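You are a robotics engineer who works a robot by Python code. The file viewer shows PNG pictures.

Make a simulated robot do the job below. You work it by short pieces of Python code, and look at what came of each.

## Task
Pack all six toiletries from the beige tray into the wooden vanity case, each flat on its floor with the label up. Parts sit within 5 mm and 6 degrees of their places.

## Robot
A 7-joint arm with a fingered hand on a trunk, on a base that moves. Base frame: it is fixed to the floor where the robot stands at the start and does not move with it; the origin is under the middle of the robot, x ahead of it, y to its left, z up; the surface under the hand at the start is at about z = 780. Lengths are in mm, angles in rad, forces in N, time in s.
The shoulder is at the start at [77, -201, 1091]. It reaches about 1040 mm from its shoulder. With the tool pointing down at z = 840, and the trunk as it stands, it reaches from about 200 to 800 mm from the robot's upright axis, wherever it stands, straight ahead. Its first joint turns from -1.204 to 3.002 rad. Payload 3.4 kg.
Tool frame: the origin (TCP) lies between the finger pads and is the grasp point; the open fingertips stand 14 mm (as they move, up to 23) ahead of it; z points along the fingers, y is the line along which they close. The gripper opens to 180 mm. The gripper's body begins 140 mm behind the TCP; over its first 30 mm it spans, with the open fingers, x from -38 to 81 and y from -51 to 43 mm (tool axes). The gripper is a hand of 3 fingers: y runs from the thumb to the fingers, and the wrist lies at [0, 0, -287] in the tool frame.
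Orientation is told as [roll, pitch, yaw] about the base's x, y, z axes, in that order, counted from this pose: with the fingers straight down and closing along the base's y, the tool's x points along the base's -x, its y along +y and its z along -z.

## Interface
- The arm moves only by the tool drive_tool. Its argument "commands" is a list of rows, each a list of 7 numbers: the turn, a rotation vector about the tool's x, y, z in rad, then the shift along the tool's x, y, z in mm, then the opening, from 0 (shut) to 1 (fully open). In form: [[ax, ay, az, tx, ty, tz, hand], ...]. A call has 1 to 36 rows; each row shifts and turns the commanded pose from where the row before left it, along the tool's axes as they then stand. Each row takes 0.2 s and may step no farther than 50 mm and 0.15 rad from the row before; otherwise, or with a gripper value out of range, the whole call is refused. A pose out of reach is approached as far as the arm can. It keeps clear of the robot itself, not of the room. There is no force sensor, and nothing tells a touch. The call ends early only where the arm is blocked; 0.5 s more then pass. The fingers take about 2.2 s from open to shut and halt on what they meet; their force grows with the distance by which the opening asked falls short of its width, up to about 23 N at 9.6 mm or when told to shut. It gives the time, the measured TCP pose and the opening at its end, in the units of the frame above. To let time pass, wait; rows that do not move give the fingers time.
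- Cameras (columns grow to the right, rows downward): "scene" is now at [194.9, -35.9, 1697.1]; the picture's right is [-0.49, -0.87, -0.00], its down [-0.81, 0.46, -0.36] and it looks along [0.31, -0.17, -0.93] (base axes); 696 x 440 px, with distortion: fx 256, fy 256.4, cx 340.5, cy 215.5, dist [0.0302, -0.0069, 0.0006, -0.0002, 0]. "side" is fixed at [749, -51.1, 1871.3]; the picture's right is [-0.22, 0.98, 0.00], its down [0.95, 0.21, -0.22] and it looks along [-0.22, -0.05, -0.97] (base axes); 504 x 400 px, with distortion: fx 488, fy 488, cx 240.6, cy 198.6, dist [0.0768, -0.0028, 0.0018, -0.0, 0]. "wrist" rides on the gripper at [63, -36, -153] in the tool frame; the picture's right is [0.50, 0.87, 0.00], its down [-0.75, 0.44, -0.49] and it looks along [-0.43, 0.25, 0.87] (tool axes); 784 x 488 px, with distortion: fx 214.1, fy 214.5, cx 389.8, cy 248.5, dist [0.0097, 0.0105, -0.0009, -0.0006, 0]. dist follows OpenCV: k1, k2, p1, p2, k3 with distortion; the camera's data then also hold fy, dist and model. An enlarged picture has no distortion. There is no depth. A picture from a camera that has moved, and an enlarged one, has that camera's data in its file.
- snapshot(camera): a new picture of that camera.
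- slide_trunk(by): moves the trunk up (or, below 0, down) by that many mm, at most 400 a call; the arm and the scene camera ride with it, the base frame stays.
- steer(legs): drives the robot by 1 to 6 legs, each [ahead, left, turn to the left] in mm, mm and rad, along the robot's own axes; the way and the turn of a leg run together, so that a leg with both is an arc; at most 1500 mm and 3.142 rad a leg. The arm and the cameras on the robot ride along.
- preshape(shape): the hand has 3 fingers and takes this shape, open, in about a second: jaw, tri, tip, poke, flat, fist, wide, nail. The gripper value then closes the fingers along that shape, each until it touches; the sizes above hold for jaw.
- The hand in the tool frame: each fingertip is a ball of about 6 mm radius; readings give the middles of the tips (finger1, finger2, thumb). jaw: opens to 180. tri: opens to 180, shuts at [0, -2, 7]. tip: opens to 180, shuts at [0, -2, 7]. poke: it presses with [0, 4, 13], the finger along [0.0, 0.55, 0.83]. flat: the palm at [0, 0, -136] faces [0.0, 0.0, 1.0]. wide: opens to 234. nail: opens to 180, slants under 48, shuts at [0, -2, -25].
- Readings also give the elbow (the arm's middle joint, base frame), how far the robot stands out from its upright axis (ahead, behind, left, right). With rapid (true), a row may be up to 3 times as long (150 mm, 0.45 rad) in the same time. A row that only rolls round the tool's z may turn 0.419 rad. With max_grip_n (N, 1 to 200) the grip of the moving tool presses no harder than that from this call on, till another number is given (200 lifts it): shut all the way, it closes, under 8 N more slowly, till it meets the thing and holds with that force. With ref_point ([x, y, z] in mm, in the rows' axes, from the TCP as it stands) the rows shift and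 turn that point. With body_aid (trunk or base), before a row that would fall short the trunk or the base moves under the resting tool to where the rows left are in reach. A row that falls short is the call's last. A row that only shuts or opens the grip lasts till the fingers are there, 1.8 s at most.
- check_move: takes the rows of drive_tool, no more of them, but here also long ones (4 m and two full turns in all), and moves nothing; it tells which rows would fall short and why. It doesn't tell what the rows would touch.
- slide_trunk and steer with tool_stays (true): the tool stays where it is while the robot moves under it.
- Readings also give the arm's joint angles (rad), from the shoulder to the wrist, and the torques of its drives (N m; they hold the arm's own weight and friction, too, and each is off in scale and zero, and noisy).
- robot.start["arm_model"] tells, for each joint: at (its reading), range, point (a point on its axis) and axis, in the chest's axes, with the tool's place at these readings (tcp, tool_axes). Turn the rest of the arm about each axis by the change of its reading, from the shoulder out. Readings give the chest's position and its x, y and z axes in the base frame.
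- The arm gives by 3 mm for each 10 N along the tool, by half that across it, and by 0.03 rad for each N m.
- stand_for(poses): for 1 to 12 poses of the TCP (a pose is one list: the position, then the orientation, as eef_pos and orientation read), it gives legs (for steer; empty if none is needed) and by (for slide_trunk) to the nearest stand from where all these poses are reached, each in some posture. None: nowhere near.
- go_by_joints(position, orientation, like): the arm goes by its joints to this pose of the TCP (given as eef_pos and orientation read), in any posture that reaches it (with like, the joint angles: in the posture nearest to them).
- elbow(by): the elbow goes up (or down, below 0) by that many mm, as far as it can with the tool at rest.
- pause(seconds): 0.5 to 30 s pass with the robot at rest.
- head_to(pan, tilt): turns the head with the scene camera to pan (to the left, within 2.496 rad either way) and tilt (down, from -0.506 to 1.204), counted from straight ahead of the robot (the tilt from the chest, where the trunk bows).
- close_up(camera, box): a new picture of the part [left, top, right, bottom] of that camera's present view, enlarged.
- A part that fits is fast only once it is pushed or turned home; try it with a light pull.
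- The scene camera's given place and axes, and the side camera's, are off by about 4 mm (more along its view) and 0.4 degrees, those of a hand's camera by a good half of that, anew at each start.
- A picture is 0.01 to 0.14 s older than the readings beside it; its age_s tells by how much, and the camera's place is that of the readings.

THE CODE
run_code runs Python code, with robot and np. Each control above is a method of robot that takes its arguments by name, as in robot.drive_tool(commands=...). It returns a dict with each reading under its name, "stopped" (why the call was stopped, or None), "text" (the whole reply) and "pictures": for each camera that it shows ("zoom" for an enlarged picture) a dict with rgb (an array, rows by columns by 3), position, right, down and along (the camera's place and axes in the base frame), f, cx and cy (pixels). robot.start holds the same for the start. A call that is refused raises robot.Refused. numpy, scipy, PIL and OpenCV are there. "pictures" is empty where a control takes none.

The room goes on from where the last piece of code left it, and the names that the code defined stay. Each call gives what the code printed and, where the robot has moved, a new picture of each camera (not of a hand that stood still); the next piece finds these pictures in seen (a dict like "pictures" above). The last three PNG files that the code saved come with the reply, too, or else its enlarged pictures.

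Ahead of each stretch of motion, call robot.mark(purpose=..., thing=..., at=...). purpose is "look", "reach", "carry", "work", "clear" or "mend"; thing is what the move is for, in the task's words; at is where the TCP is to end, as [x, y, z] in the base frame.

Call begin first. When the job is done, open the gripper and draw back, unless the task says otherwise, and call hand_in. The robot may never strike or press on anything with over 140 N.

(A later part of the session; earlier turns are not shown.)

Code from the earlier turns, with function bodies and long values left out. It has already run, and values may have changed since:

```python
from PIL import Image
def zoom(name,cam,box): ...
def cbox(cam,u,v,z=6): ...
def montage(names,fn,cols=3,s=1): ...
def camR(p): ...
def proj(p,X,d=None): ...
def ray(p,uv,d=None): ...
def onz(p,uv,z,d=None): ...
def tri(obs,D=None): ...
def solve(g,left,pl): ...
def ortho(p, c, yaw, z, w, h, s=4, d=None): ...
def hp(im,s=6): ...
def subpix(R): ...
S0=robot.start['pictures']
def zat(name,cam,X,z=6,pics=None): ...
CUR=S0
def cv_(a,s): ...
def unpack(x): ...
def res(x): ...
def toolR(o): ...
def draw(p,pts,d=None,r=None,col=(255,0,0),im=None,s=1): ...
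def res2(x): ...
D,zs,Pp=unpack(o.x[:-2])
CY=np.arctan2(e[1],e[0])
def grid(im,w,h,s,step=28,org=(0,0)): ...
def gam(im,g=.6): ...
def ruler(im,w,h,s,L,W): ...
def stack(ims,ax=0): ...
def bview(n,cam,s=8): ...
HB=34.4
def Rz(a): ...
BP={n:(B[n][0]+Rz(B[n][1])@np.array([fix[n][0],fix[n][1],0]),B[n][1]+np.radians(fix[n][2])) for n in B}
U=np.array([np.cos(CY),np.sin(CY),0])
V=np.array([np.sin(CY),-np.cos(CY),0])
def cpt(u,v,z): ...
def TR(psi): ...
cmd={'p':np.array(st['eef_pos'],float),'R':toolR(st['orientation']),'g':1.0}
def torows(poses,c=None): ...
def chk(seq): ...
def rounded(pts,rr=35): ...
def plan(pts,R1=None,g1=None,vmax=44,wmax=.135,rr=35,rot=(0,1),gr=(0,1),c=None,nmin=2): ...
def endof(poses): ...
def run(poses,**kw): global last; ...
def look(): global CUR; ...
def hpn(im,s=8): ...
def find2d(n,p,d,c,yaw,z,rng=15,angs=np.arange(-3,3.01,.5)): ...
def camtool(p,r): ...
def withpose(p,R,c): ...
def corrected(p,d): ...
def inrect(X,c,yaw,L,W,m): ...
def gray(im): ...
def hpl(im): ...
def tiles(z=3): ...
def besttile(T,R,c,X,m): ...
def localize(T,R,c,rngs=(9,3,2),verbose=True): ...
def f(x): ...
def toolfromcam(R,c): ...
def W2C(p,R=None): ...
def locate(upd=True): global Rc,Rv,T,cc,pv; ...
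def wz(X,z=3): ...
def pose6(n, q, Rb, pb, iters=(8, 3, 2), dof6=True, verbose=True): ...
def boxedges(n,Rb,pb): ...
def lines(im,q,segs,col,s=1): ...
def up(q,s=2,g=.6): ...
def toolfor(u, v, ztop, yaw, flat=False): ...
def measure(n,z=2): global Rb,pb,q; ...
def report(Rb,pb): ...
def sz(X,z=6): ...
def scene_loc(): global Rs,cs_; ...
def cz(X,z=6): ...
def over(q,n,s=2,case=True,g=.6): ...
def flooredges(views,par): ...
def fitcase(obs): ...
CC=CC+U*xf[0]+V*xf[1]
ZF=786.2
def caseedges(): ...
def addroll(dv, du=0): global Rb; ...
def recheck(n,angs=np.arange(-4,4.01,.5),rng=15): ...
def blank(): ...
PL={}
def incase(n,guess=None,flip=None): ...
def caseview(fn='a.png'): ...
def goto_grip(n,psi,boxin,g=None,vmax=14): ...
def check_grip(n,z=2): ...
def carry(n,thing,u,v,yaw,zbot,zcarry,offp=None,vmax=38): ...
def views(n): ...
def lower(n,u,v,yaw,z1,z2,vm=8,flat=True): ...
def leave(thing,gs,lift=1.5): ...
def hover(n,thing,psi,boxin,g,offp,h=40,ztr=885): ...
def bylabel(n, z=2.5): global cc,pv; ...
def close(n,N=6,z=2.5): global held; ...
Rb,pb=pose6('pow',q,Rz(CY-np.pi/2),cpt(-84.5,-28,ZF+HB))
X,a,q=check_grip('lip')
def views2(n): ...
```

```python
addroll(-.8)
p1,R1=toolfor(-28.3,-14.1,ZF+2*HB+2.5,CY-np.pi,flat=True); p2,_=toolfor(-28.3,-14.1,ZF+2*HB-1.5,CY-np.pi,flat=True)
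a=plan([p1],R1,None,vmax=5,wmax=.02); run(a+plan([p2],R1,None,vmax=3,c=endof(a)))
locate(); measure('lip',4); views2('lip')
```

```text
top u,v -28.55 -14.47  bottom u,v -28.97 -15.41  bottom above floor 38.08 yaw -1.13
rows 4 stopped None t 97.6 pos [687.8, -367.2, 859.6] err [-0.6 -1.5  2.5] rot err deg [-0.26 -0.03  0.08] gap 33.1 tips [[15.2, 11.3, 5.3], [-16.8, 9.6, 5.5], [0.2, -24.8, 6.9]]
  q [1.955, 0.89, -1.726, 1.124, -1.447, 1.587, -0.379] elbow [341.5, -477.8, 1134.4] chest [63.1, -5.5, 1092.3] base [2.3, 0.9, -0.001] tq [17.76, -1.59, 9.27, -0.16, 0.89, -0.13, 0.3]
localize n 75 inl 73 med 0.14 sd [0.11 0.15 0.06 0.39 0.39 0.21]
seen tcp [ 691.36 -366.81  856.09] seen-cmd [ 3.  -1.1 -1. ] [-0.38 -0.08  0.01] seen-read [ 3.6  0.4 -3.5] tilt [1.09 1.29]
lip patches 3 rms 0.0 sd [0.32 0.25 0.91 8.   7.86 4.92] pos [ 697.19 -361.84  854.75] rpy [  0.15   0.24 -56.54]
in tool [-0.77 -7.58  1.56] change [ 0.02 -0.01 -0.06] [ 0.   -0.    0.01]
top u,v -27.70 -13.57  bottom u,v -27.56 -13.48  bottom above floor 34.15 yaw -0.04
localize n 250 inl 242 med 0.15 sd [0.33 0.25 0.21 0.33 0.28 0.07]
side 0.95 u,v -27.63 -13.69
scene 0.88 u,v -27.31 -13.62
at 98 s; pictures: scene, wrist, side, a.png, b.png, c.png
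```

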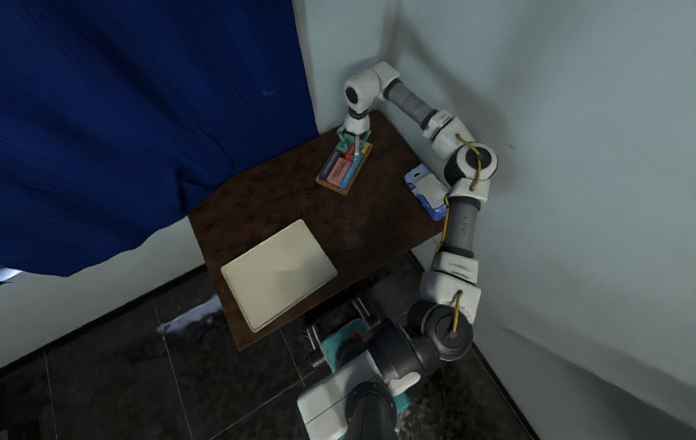

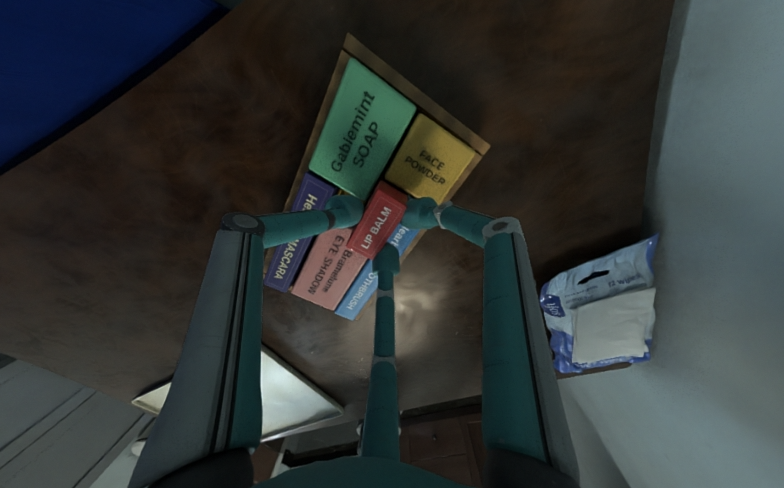

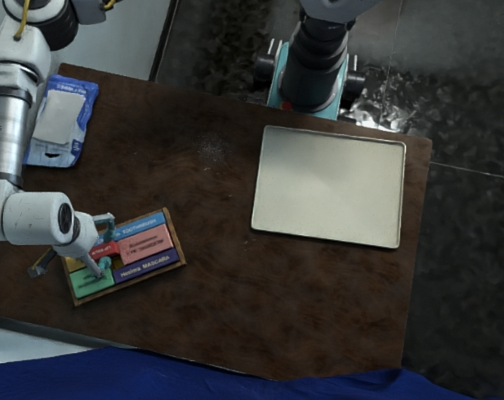

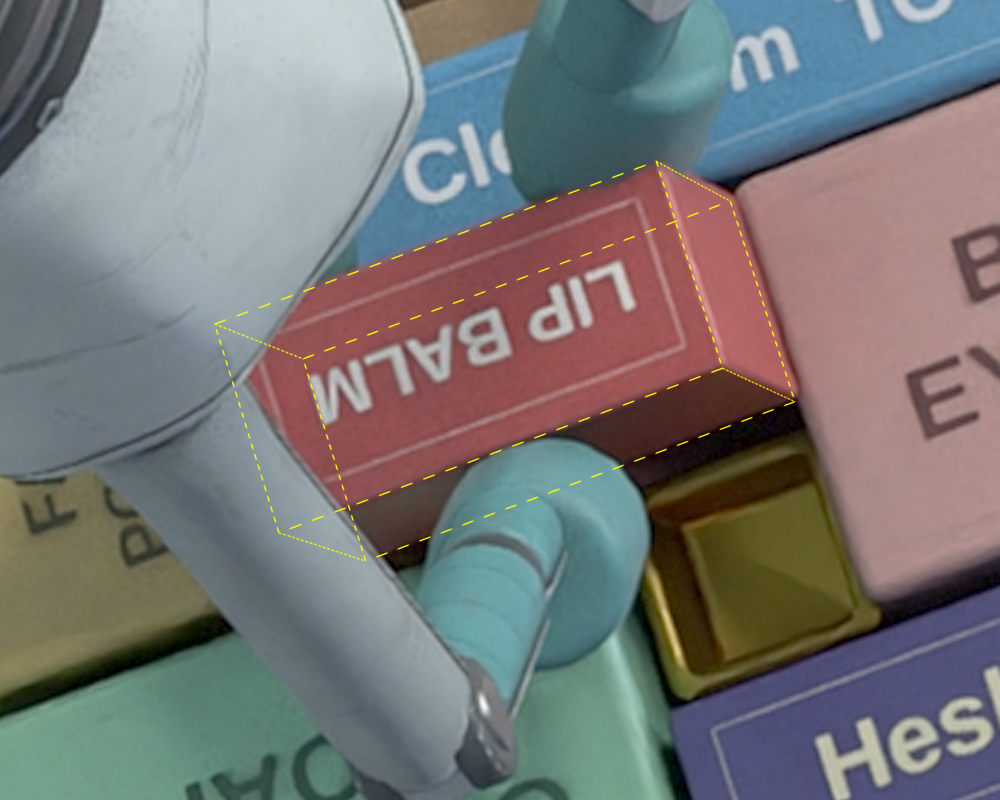

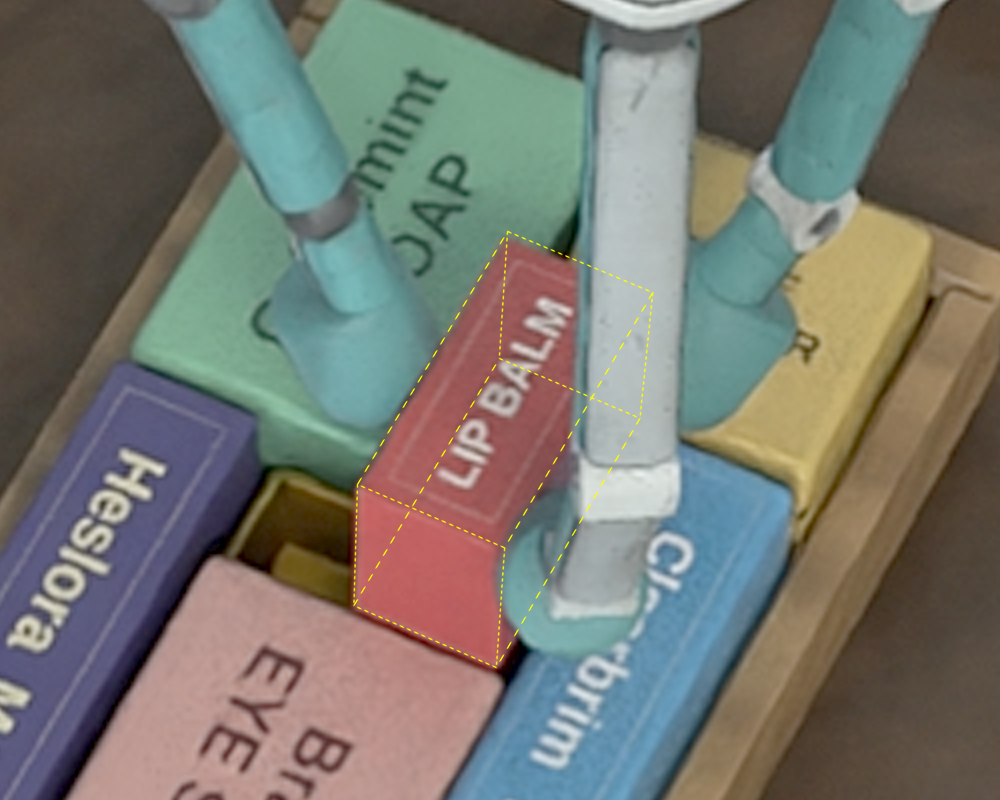

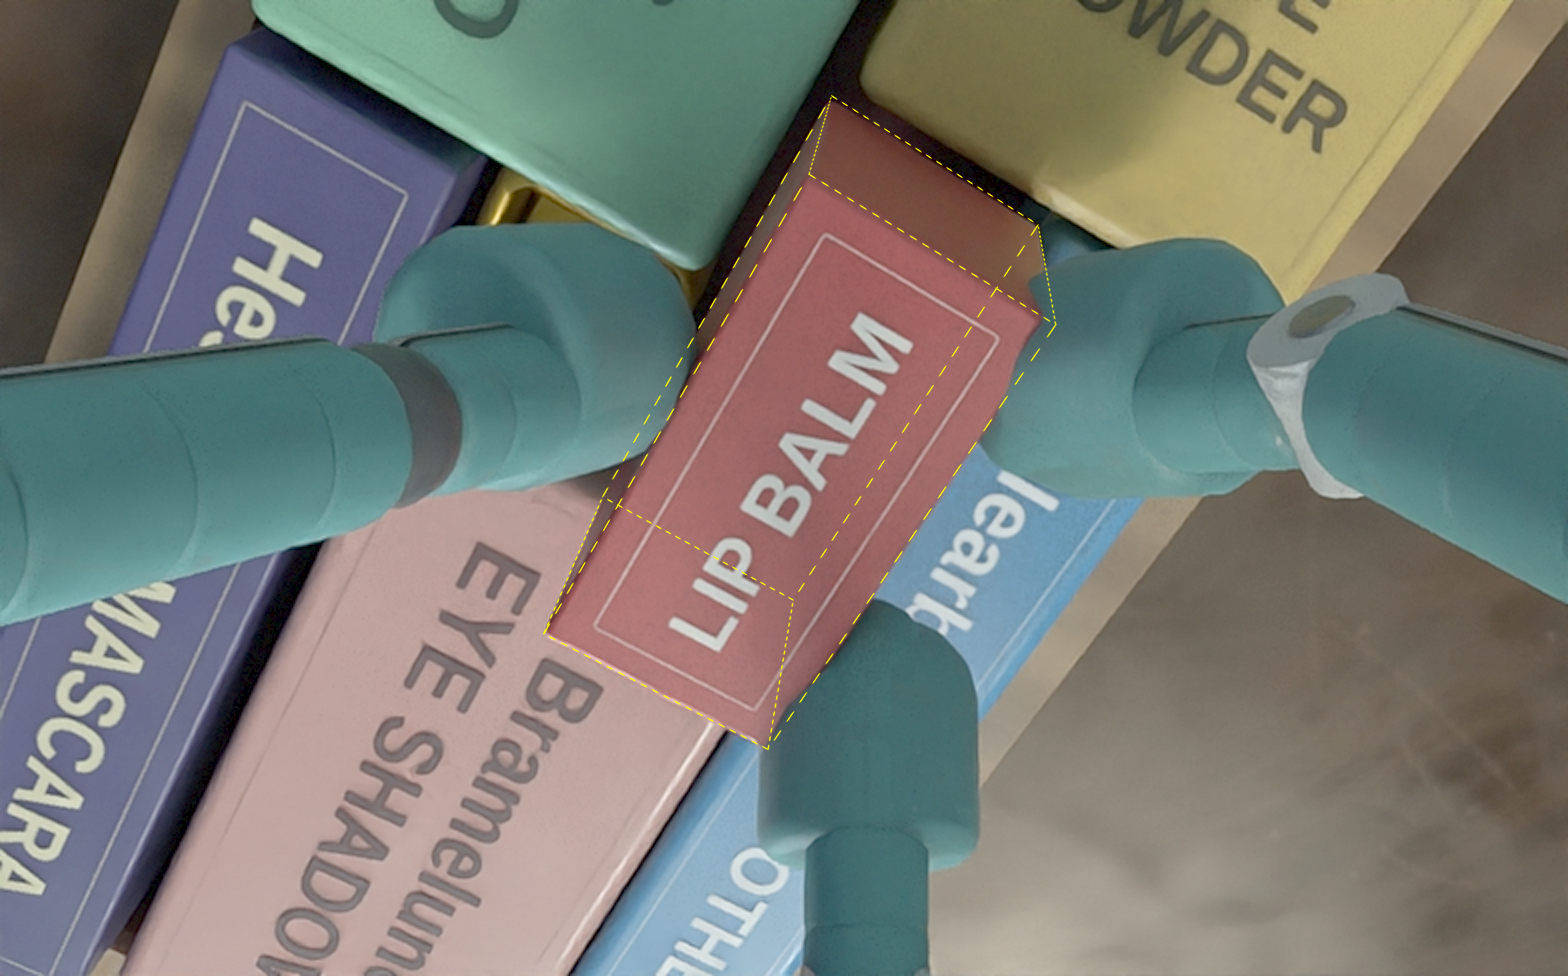

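```python
p1,R1=toolfor(-28.4,-14.1,ZF+2*HB-2.5,CY-np.pi,flat=False); p2,_=toolfor(-28.3,-14.1,ZF+HB+16.8-1.4,CY-np.pi,flat=False)
R1=cmd['R'].copy()
d1=cpt(-28.4,-14.1,ZF+2*HB-2.5)-pb; d2=cpt(-28.3,-14.1,ZF+HB+15.6)-pb
p1,p2=cmd['p']+d1,cmd['p']+d2
run([(p1,R1,0.)]+plan([p2],R1,None,vmax=5,c={'p':p1,'R':R1,'g':0.}))
locate(); measure('lip',4); Image.fromarray(over(q,'lip',2,False,.55)).save('a.png')
```

```text
rows 7 stopped None t 99.4 pos [689.2, -367.1, 840.0] err [ 0.9 -0.6  1.5] rot err deg [-0.26 -0.03  0.08] gap 33.3 tips [[16.1, 9.3, 5.3], [-16.8, 9.6, 5.5], [-0.1, -24.6, 7.3]]
  q [1.925, 0.897, -1.728, 1.131, -1.454, 1.555, -0.377] elbow [340.4, -482.4, 1125.3] chest [63.1, -5.5, 1092.3] base [2.3, 0.9, -0.001] tq [18.08, -2.28, 9.32, -0.6, 0.93, -0.16, 0.22]
localize n 68 inl 65 med 0.14 sd [0.11 0.15 0.06 0.37 0.45 0.22]
seen tcp [ 691.03 -367.66  836.45] seen-cmd [ 2.8 -1.2 -2.1] [-0.37 -0.05 -0.01] seen-read [ 1.8 -0.6 -3.5] tilt [1.06 1.31]
lip patches 3 rms 0.0 sd [0.32 0.25 0.91 8.   7.87 4.91] pos [ 697.36 -362.54  835.64] rpy [  0.14   0.28 -56.59]
in tool [-0.6  -8.08  1.05] change [ 0.16 -0.51 -0.51] [ 0.   -0.02  0.03]
top u,v -28.38 -13.82  bottom u,v -28.21 -13.74  bottom above floor 15.04 yaw -0.09
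at 99 s; pictures: scene, wrist, side, a.png
```

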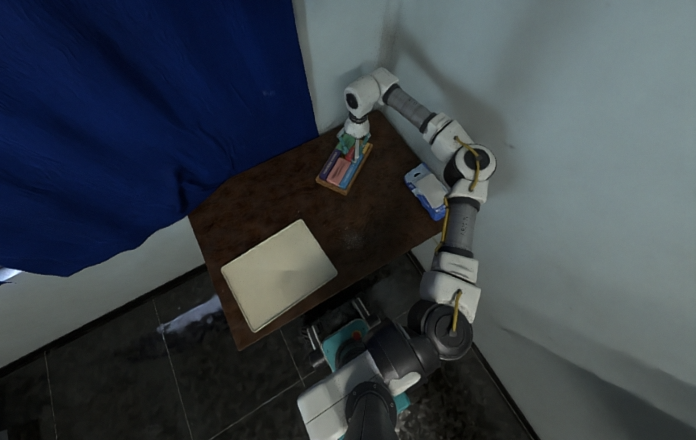

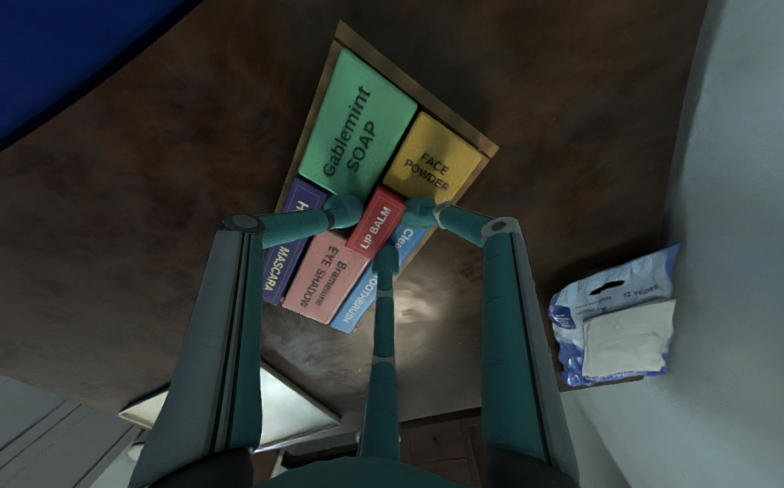

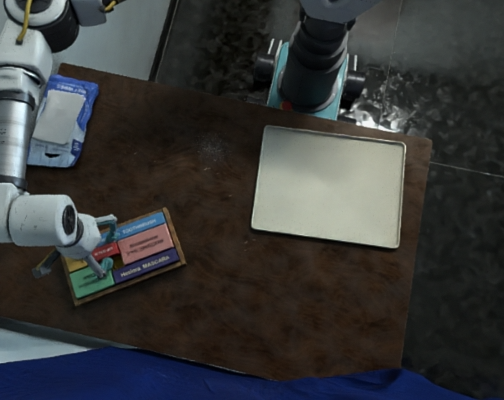

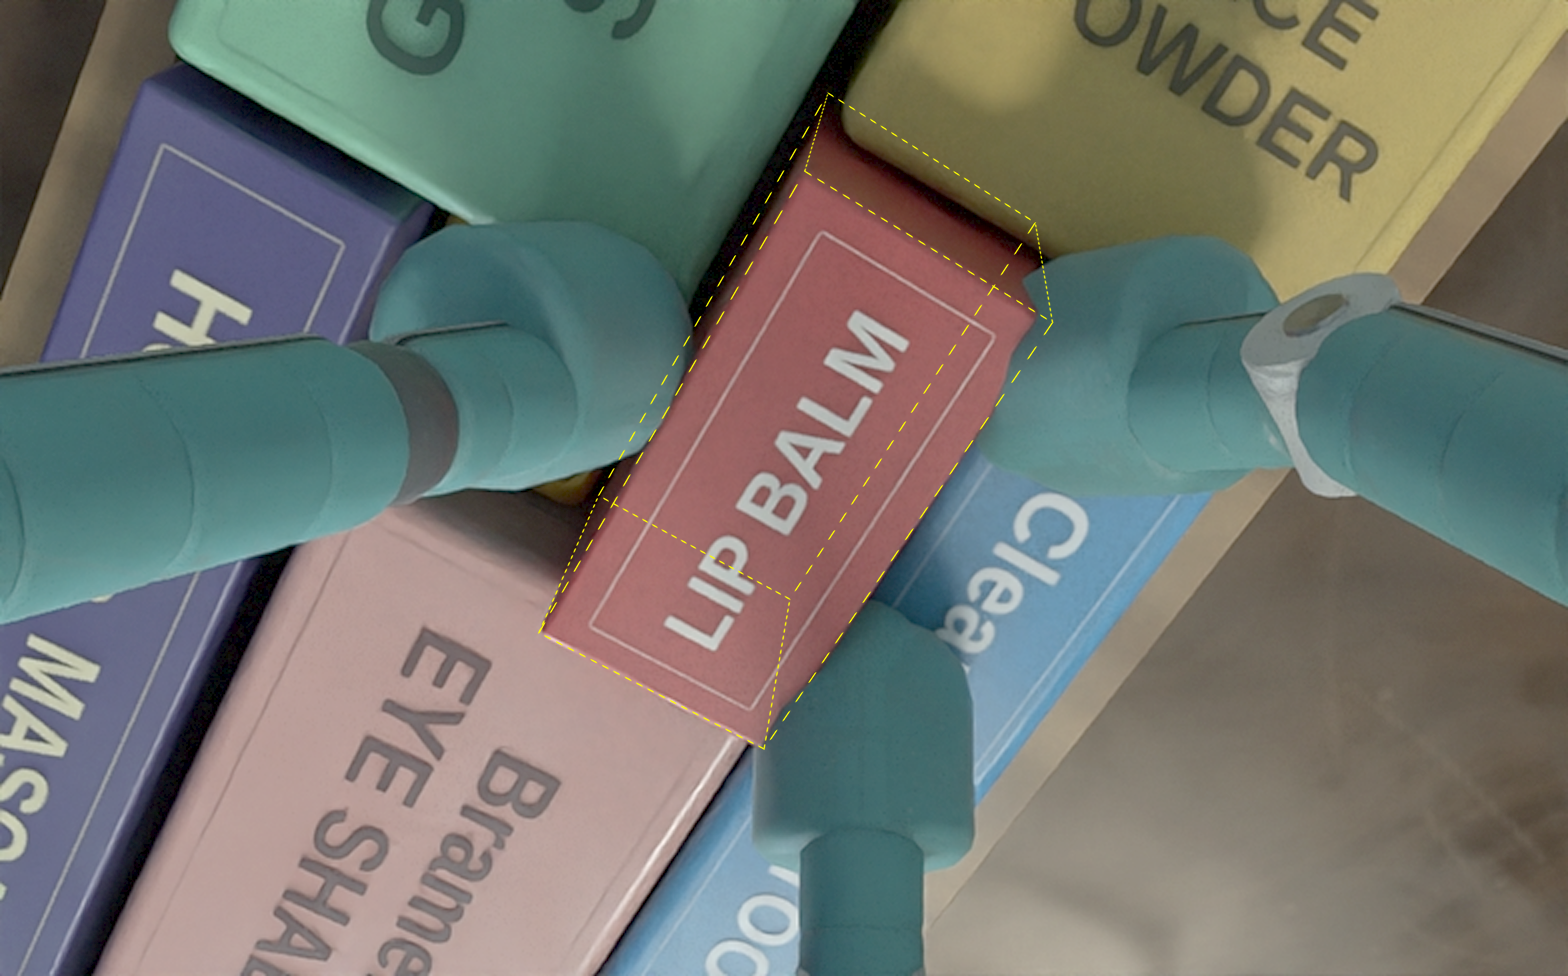

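```python
robot.mark(purpose='clear',thing='lip balm',at=[float(a) for a in cmd['p']+[0,0,45]])
p0,R0=cmd['p'].copy(),cmd['R'].copy()
run([(p0+[0,0,1],R0,.19),(p0+[0,0,1.5],R0,.24),(p0+[0,0,2],R0,.29),(p0+[0,0,7],R0,.33),(p0+[0,0,18],R0,.38)])
locate()
q=wz(cpt(-28.2,-14,ZF+HB),3); Rb,pb=pose6('lip',q,Rz(CY-np.pi),cpt(-28.2,-14,ZF+HB)); report(Rb,pb)
Image.fromarray(over(q,'lip',2,False,.6)).save('a.png')
```

```text
rows 5 stopped None t 101.8 pos [689.6, -365.4, 858.3] err [1.3 1.1 1.8] rot err deg [-0.26 -0.03  0.08] gap 67.3 tips [[35.5, 20.4, 7.0], [-34.8, 20.3, 7.2], [-0.1, -39.7, 7.9]]
  q [1.948, 0.892, -1.719, 1.124, -1.452, 1.587, -0.379] elbow [341.9, -480.6, 1133.0] chest [63.1, -5.5, 1092.3] base [2.3, 0.9, -0.001] tq [18.79, -2.27, 9.29, -0.69, 0.95, 0.05, 0.22]
localize n 79 inl 77 med 0.14 sd [0.1  0.15 0.07 0.38 0.39 0.2 ]
seen tcp [ 691.26 -366.96  854.41] seen-cmd [ 3.  -0.5 -2.1] [-0.39 -0.09  0.  ] seen-read [ 1.7 -1.6 -3.9] tilt [1.09 1.29]
lip patches 3 rms 0.0 sd [0.29 0.23 1.01 8.   7.87 4.81] pos [ 697.49 -362.02  820.39] rpy [ 0.000e+00 -1.000e-02 -5.671e+01]
top u,v -28.02 -13.42  bottom u,v -28.02 -13.42  bottom above floor -0.21 yaw -0.20
at 102 s; pictures: scene, wrist, side, a.png
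```

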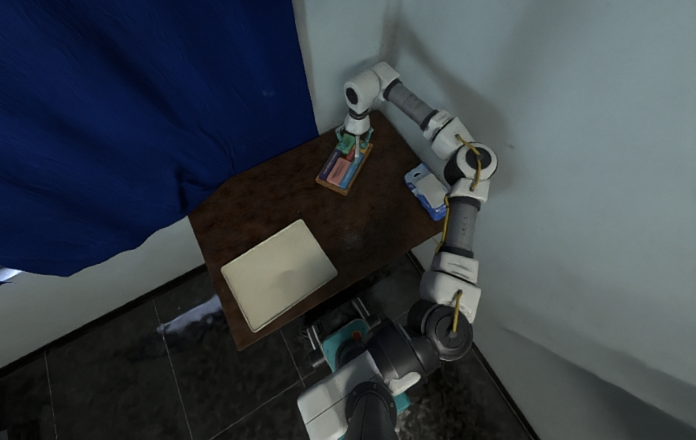

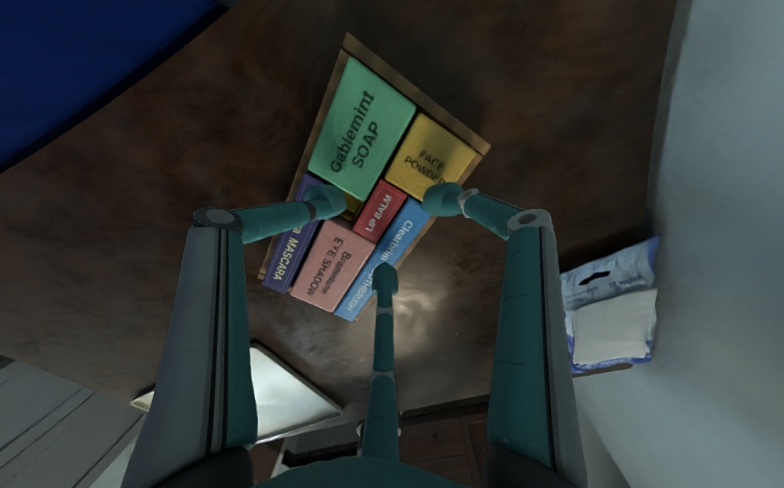

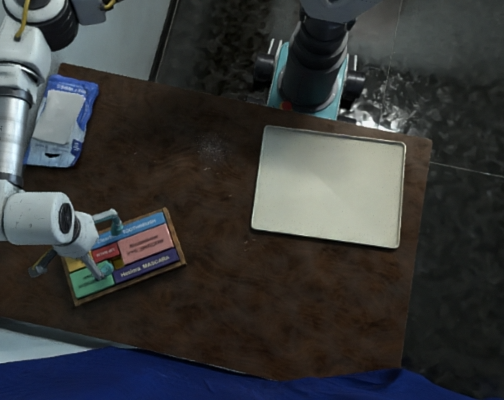

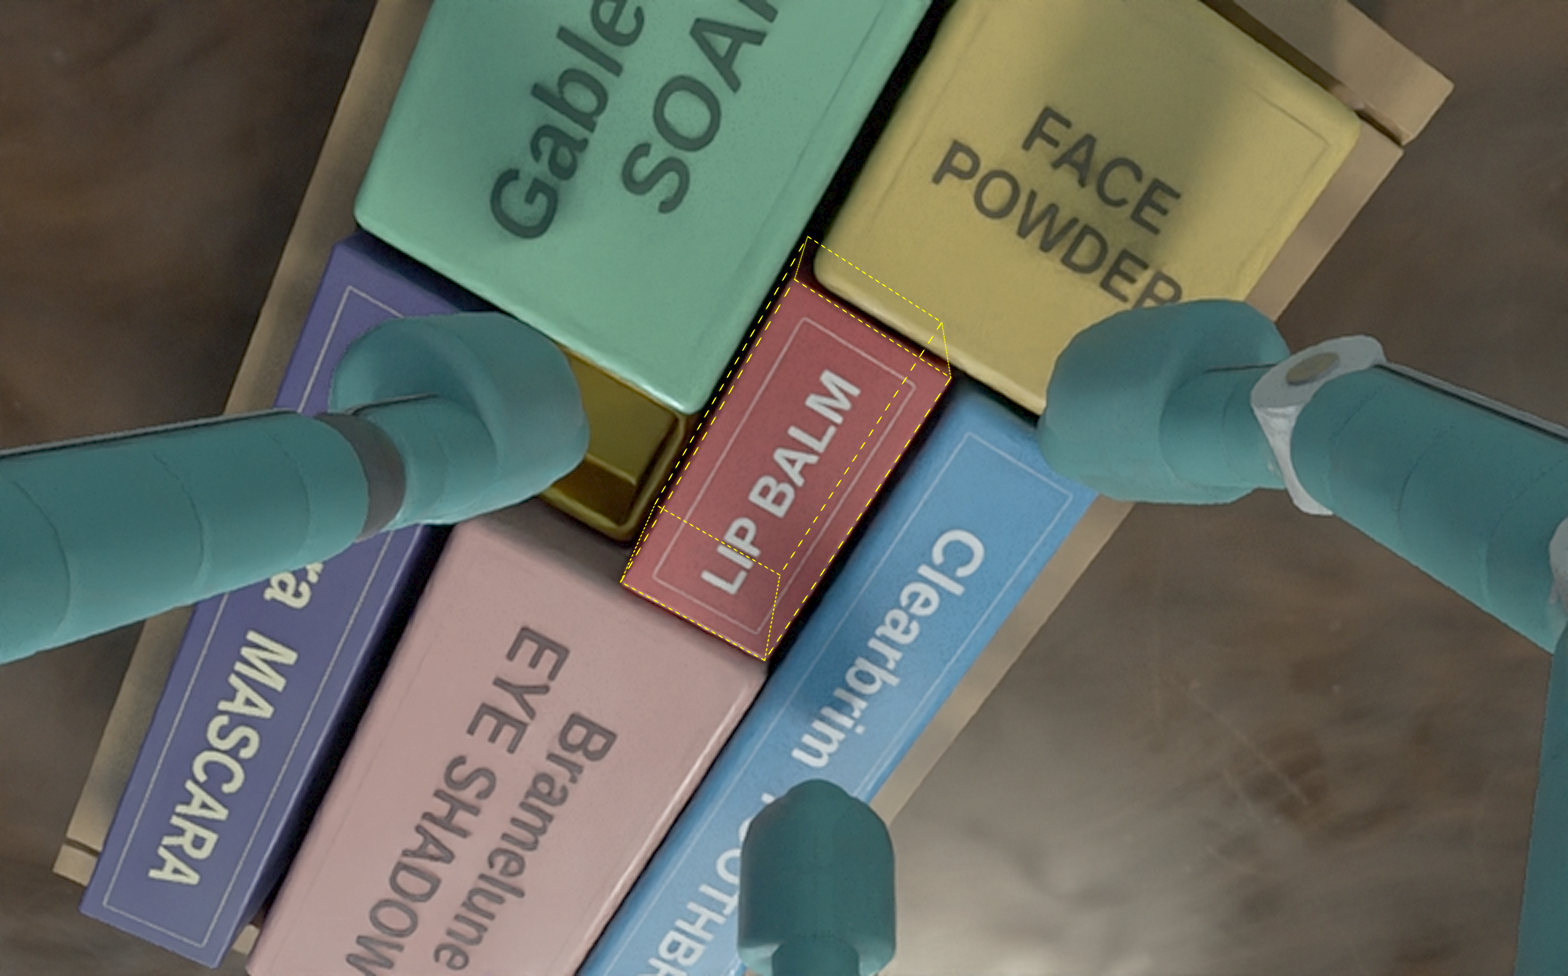

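```python
tgt=np.array([540.,-130,980])
robot.mark(purpose='clear',thing='vanity case',at=[float(a) for a in tgt])
run(plan([cmd['p']+[-5,5,60],tgt],TR(CY),1.0,vmax=42,rr=45,gr=(.1,1)))
look(); scene_loc()
for n in ['tooth','masc','eye','soap','pow','lip']:
    incase(n); X,a=PL[n]; qc=cz(X); Xc,ac,mx=find2d(n,qc,None,X,a,X[2],rng=6)
    c1=corrected(CUR['side'],D['side'])['position']; A=np.zeros((3,3)); b=np.zeros(3)
    for c_,P_ in [(c1,X),(cs_,Xc)]:
        v=(P_-c_)/np.linalg.norm(P_-c_); M=np.eye(3)-np.outer(v,v); A+=M; b+=M@c_
    print('    scene match %.2f, foot above floor %.2f'%(mx,np.linalg.solve(A,b)[2]-HB-ZF))
caseview('a.png'); Image.fromarray(up(cz(cpt(0,0,810)),2)).save('b.png')
Image.fromarray(np.hstack([up(S0['side'],1.5),up(CUR['side'],1.5)])).save('c.png')
```

```text
rows 11 stopped None t 104.7 pos [540.7, -129.5, 982.1] err [0.7 0.5 2.1] rot err deg [-0.08  0.02  0.15] gap 175.7 tips [[83.3, 47.9, 6.7], [-82.9, 47.9, 7.3], [0.3, -95.1, 7.1]]
  q [2.136, 0.723, -1.618, 1.669, -1.278, 1.745, 0.379] elbow [367.0, -432.2, 1203.9] chest [61.5, -4.8, 1093.7] base [2.3, 0.9, -0.001] tq [16.08, -2.35, 10.01, -2.55, 0.97, -0.02, 0.14]
localize n 214 inl 211 med 0.15 sd [0.39 0.29 0.24 0.4  0.31 0.07]
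in case tooth match 0.96 u,v 29.19 -43.08  off nominal 1.04 -0.86 yaw 0.26
    scene match 0.96, foot above floor 0.38
in case masc match 0.98 u,v 43.47 42.95  off nominal 1.25 0.73 yaw 0.31
    scene match 0.76, foot above floor 0.22
in case eye match 0.97 u,v 56.82 -1.81  off nominal 0.52 -1.81 yaw 0.10
    scene match 0.63, foot above floor 0.36
in case soap match 0.97 u,v -70.84 29.34  off nominal -0.47 1.19 yaw 0.08
    scene match 0.94, foot above floor -0.07
in case pow match 0.97 u,v -84.17 -28.59  off nominal 0.28 -0.44 yaw 1.04
    scene match 0.92, foot above floor 0.15
in case lip match 0.98 u,v -28.10 -13.49  off nominal 0.05 0.59 yaw -0.12
    scene match 0.94, foot above floor -0.10
at 105 s; pictures: scene, wrist, side, a.png, b.png, c.png
```

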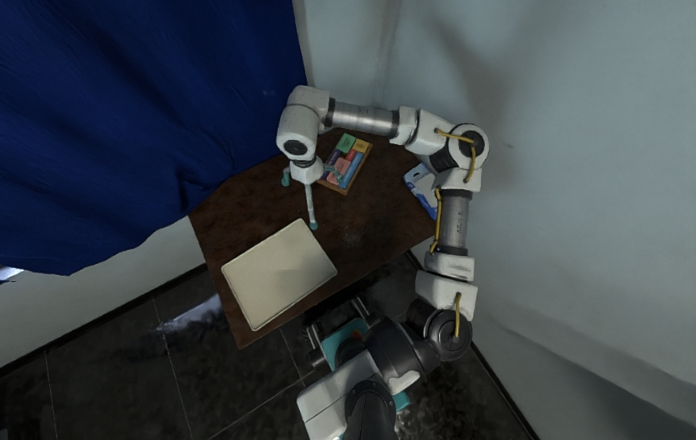

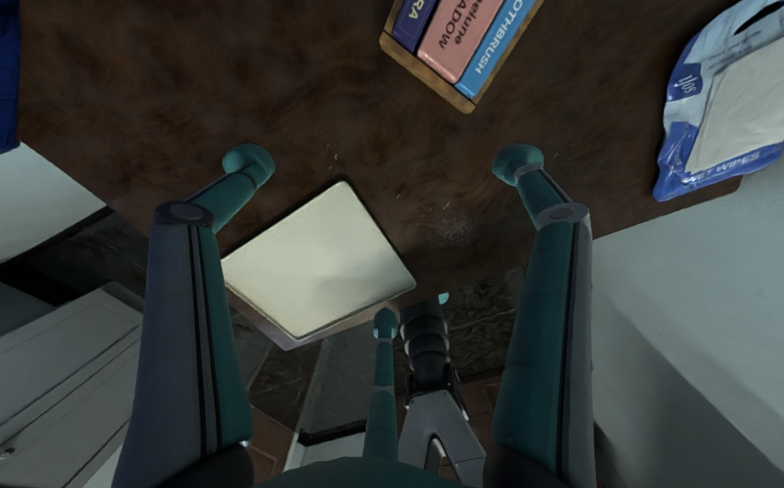

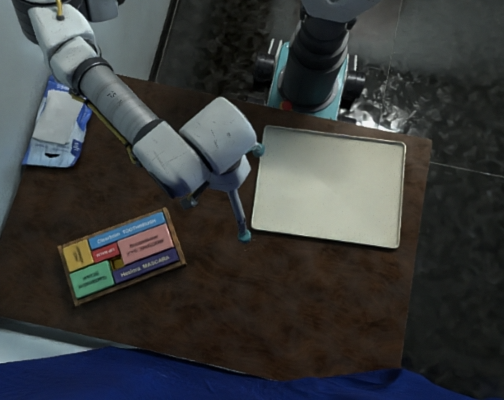

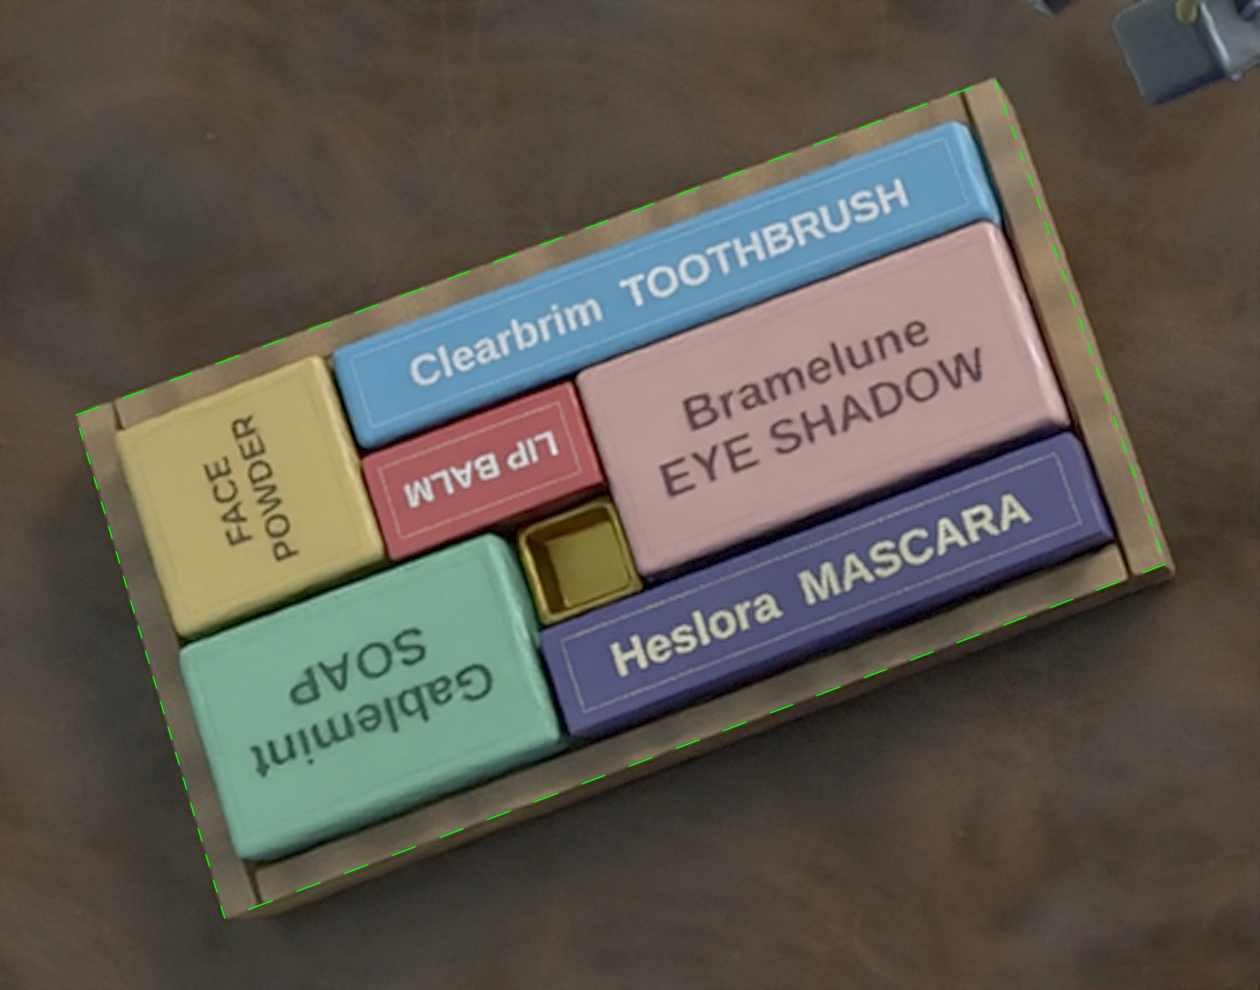

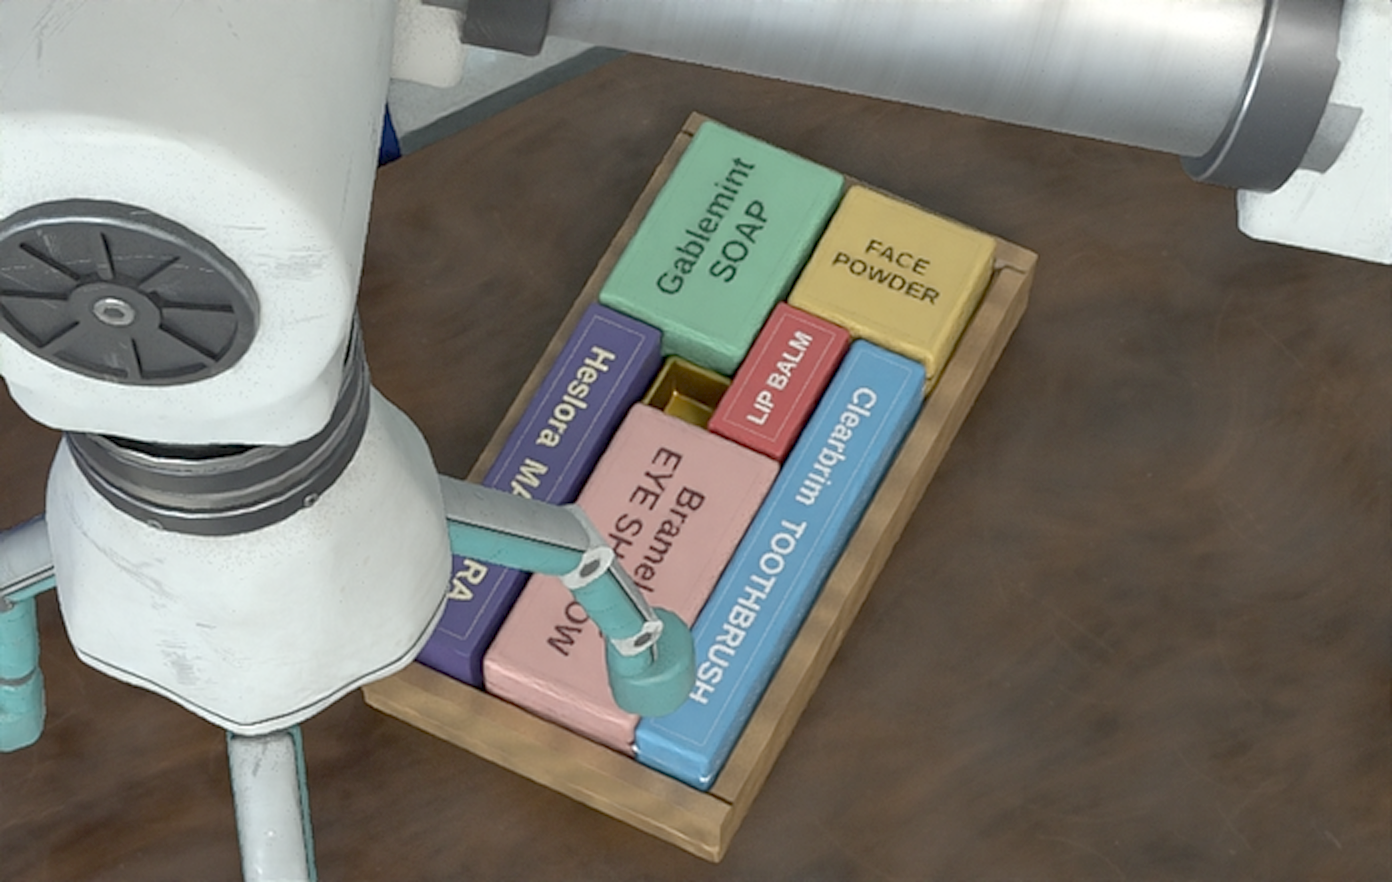

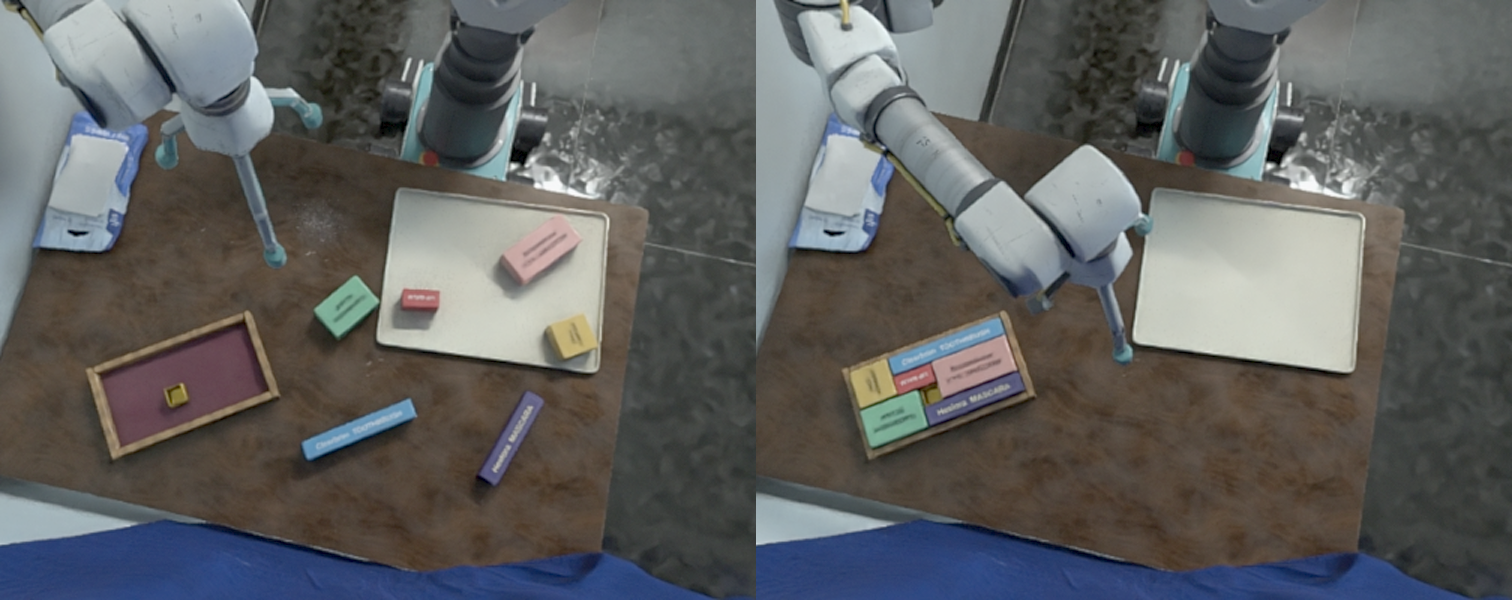

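Request:
hand_in()

```text
Handed in.
```

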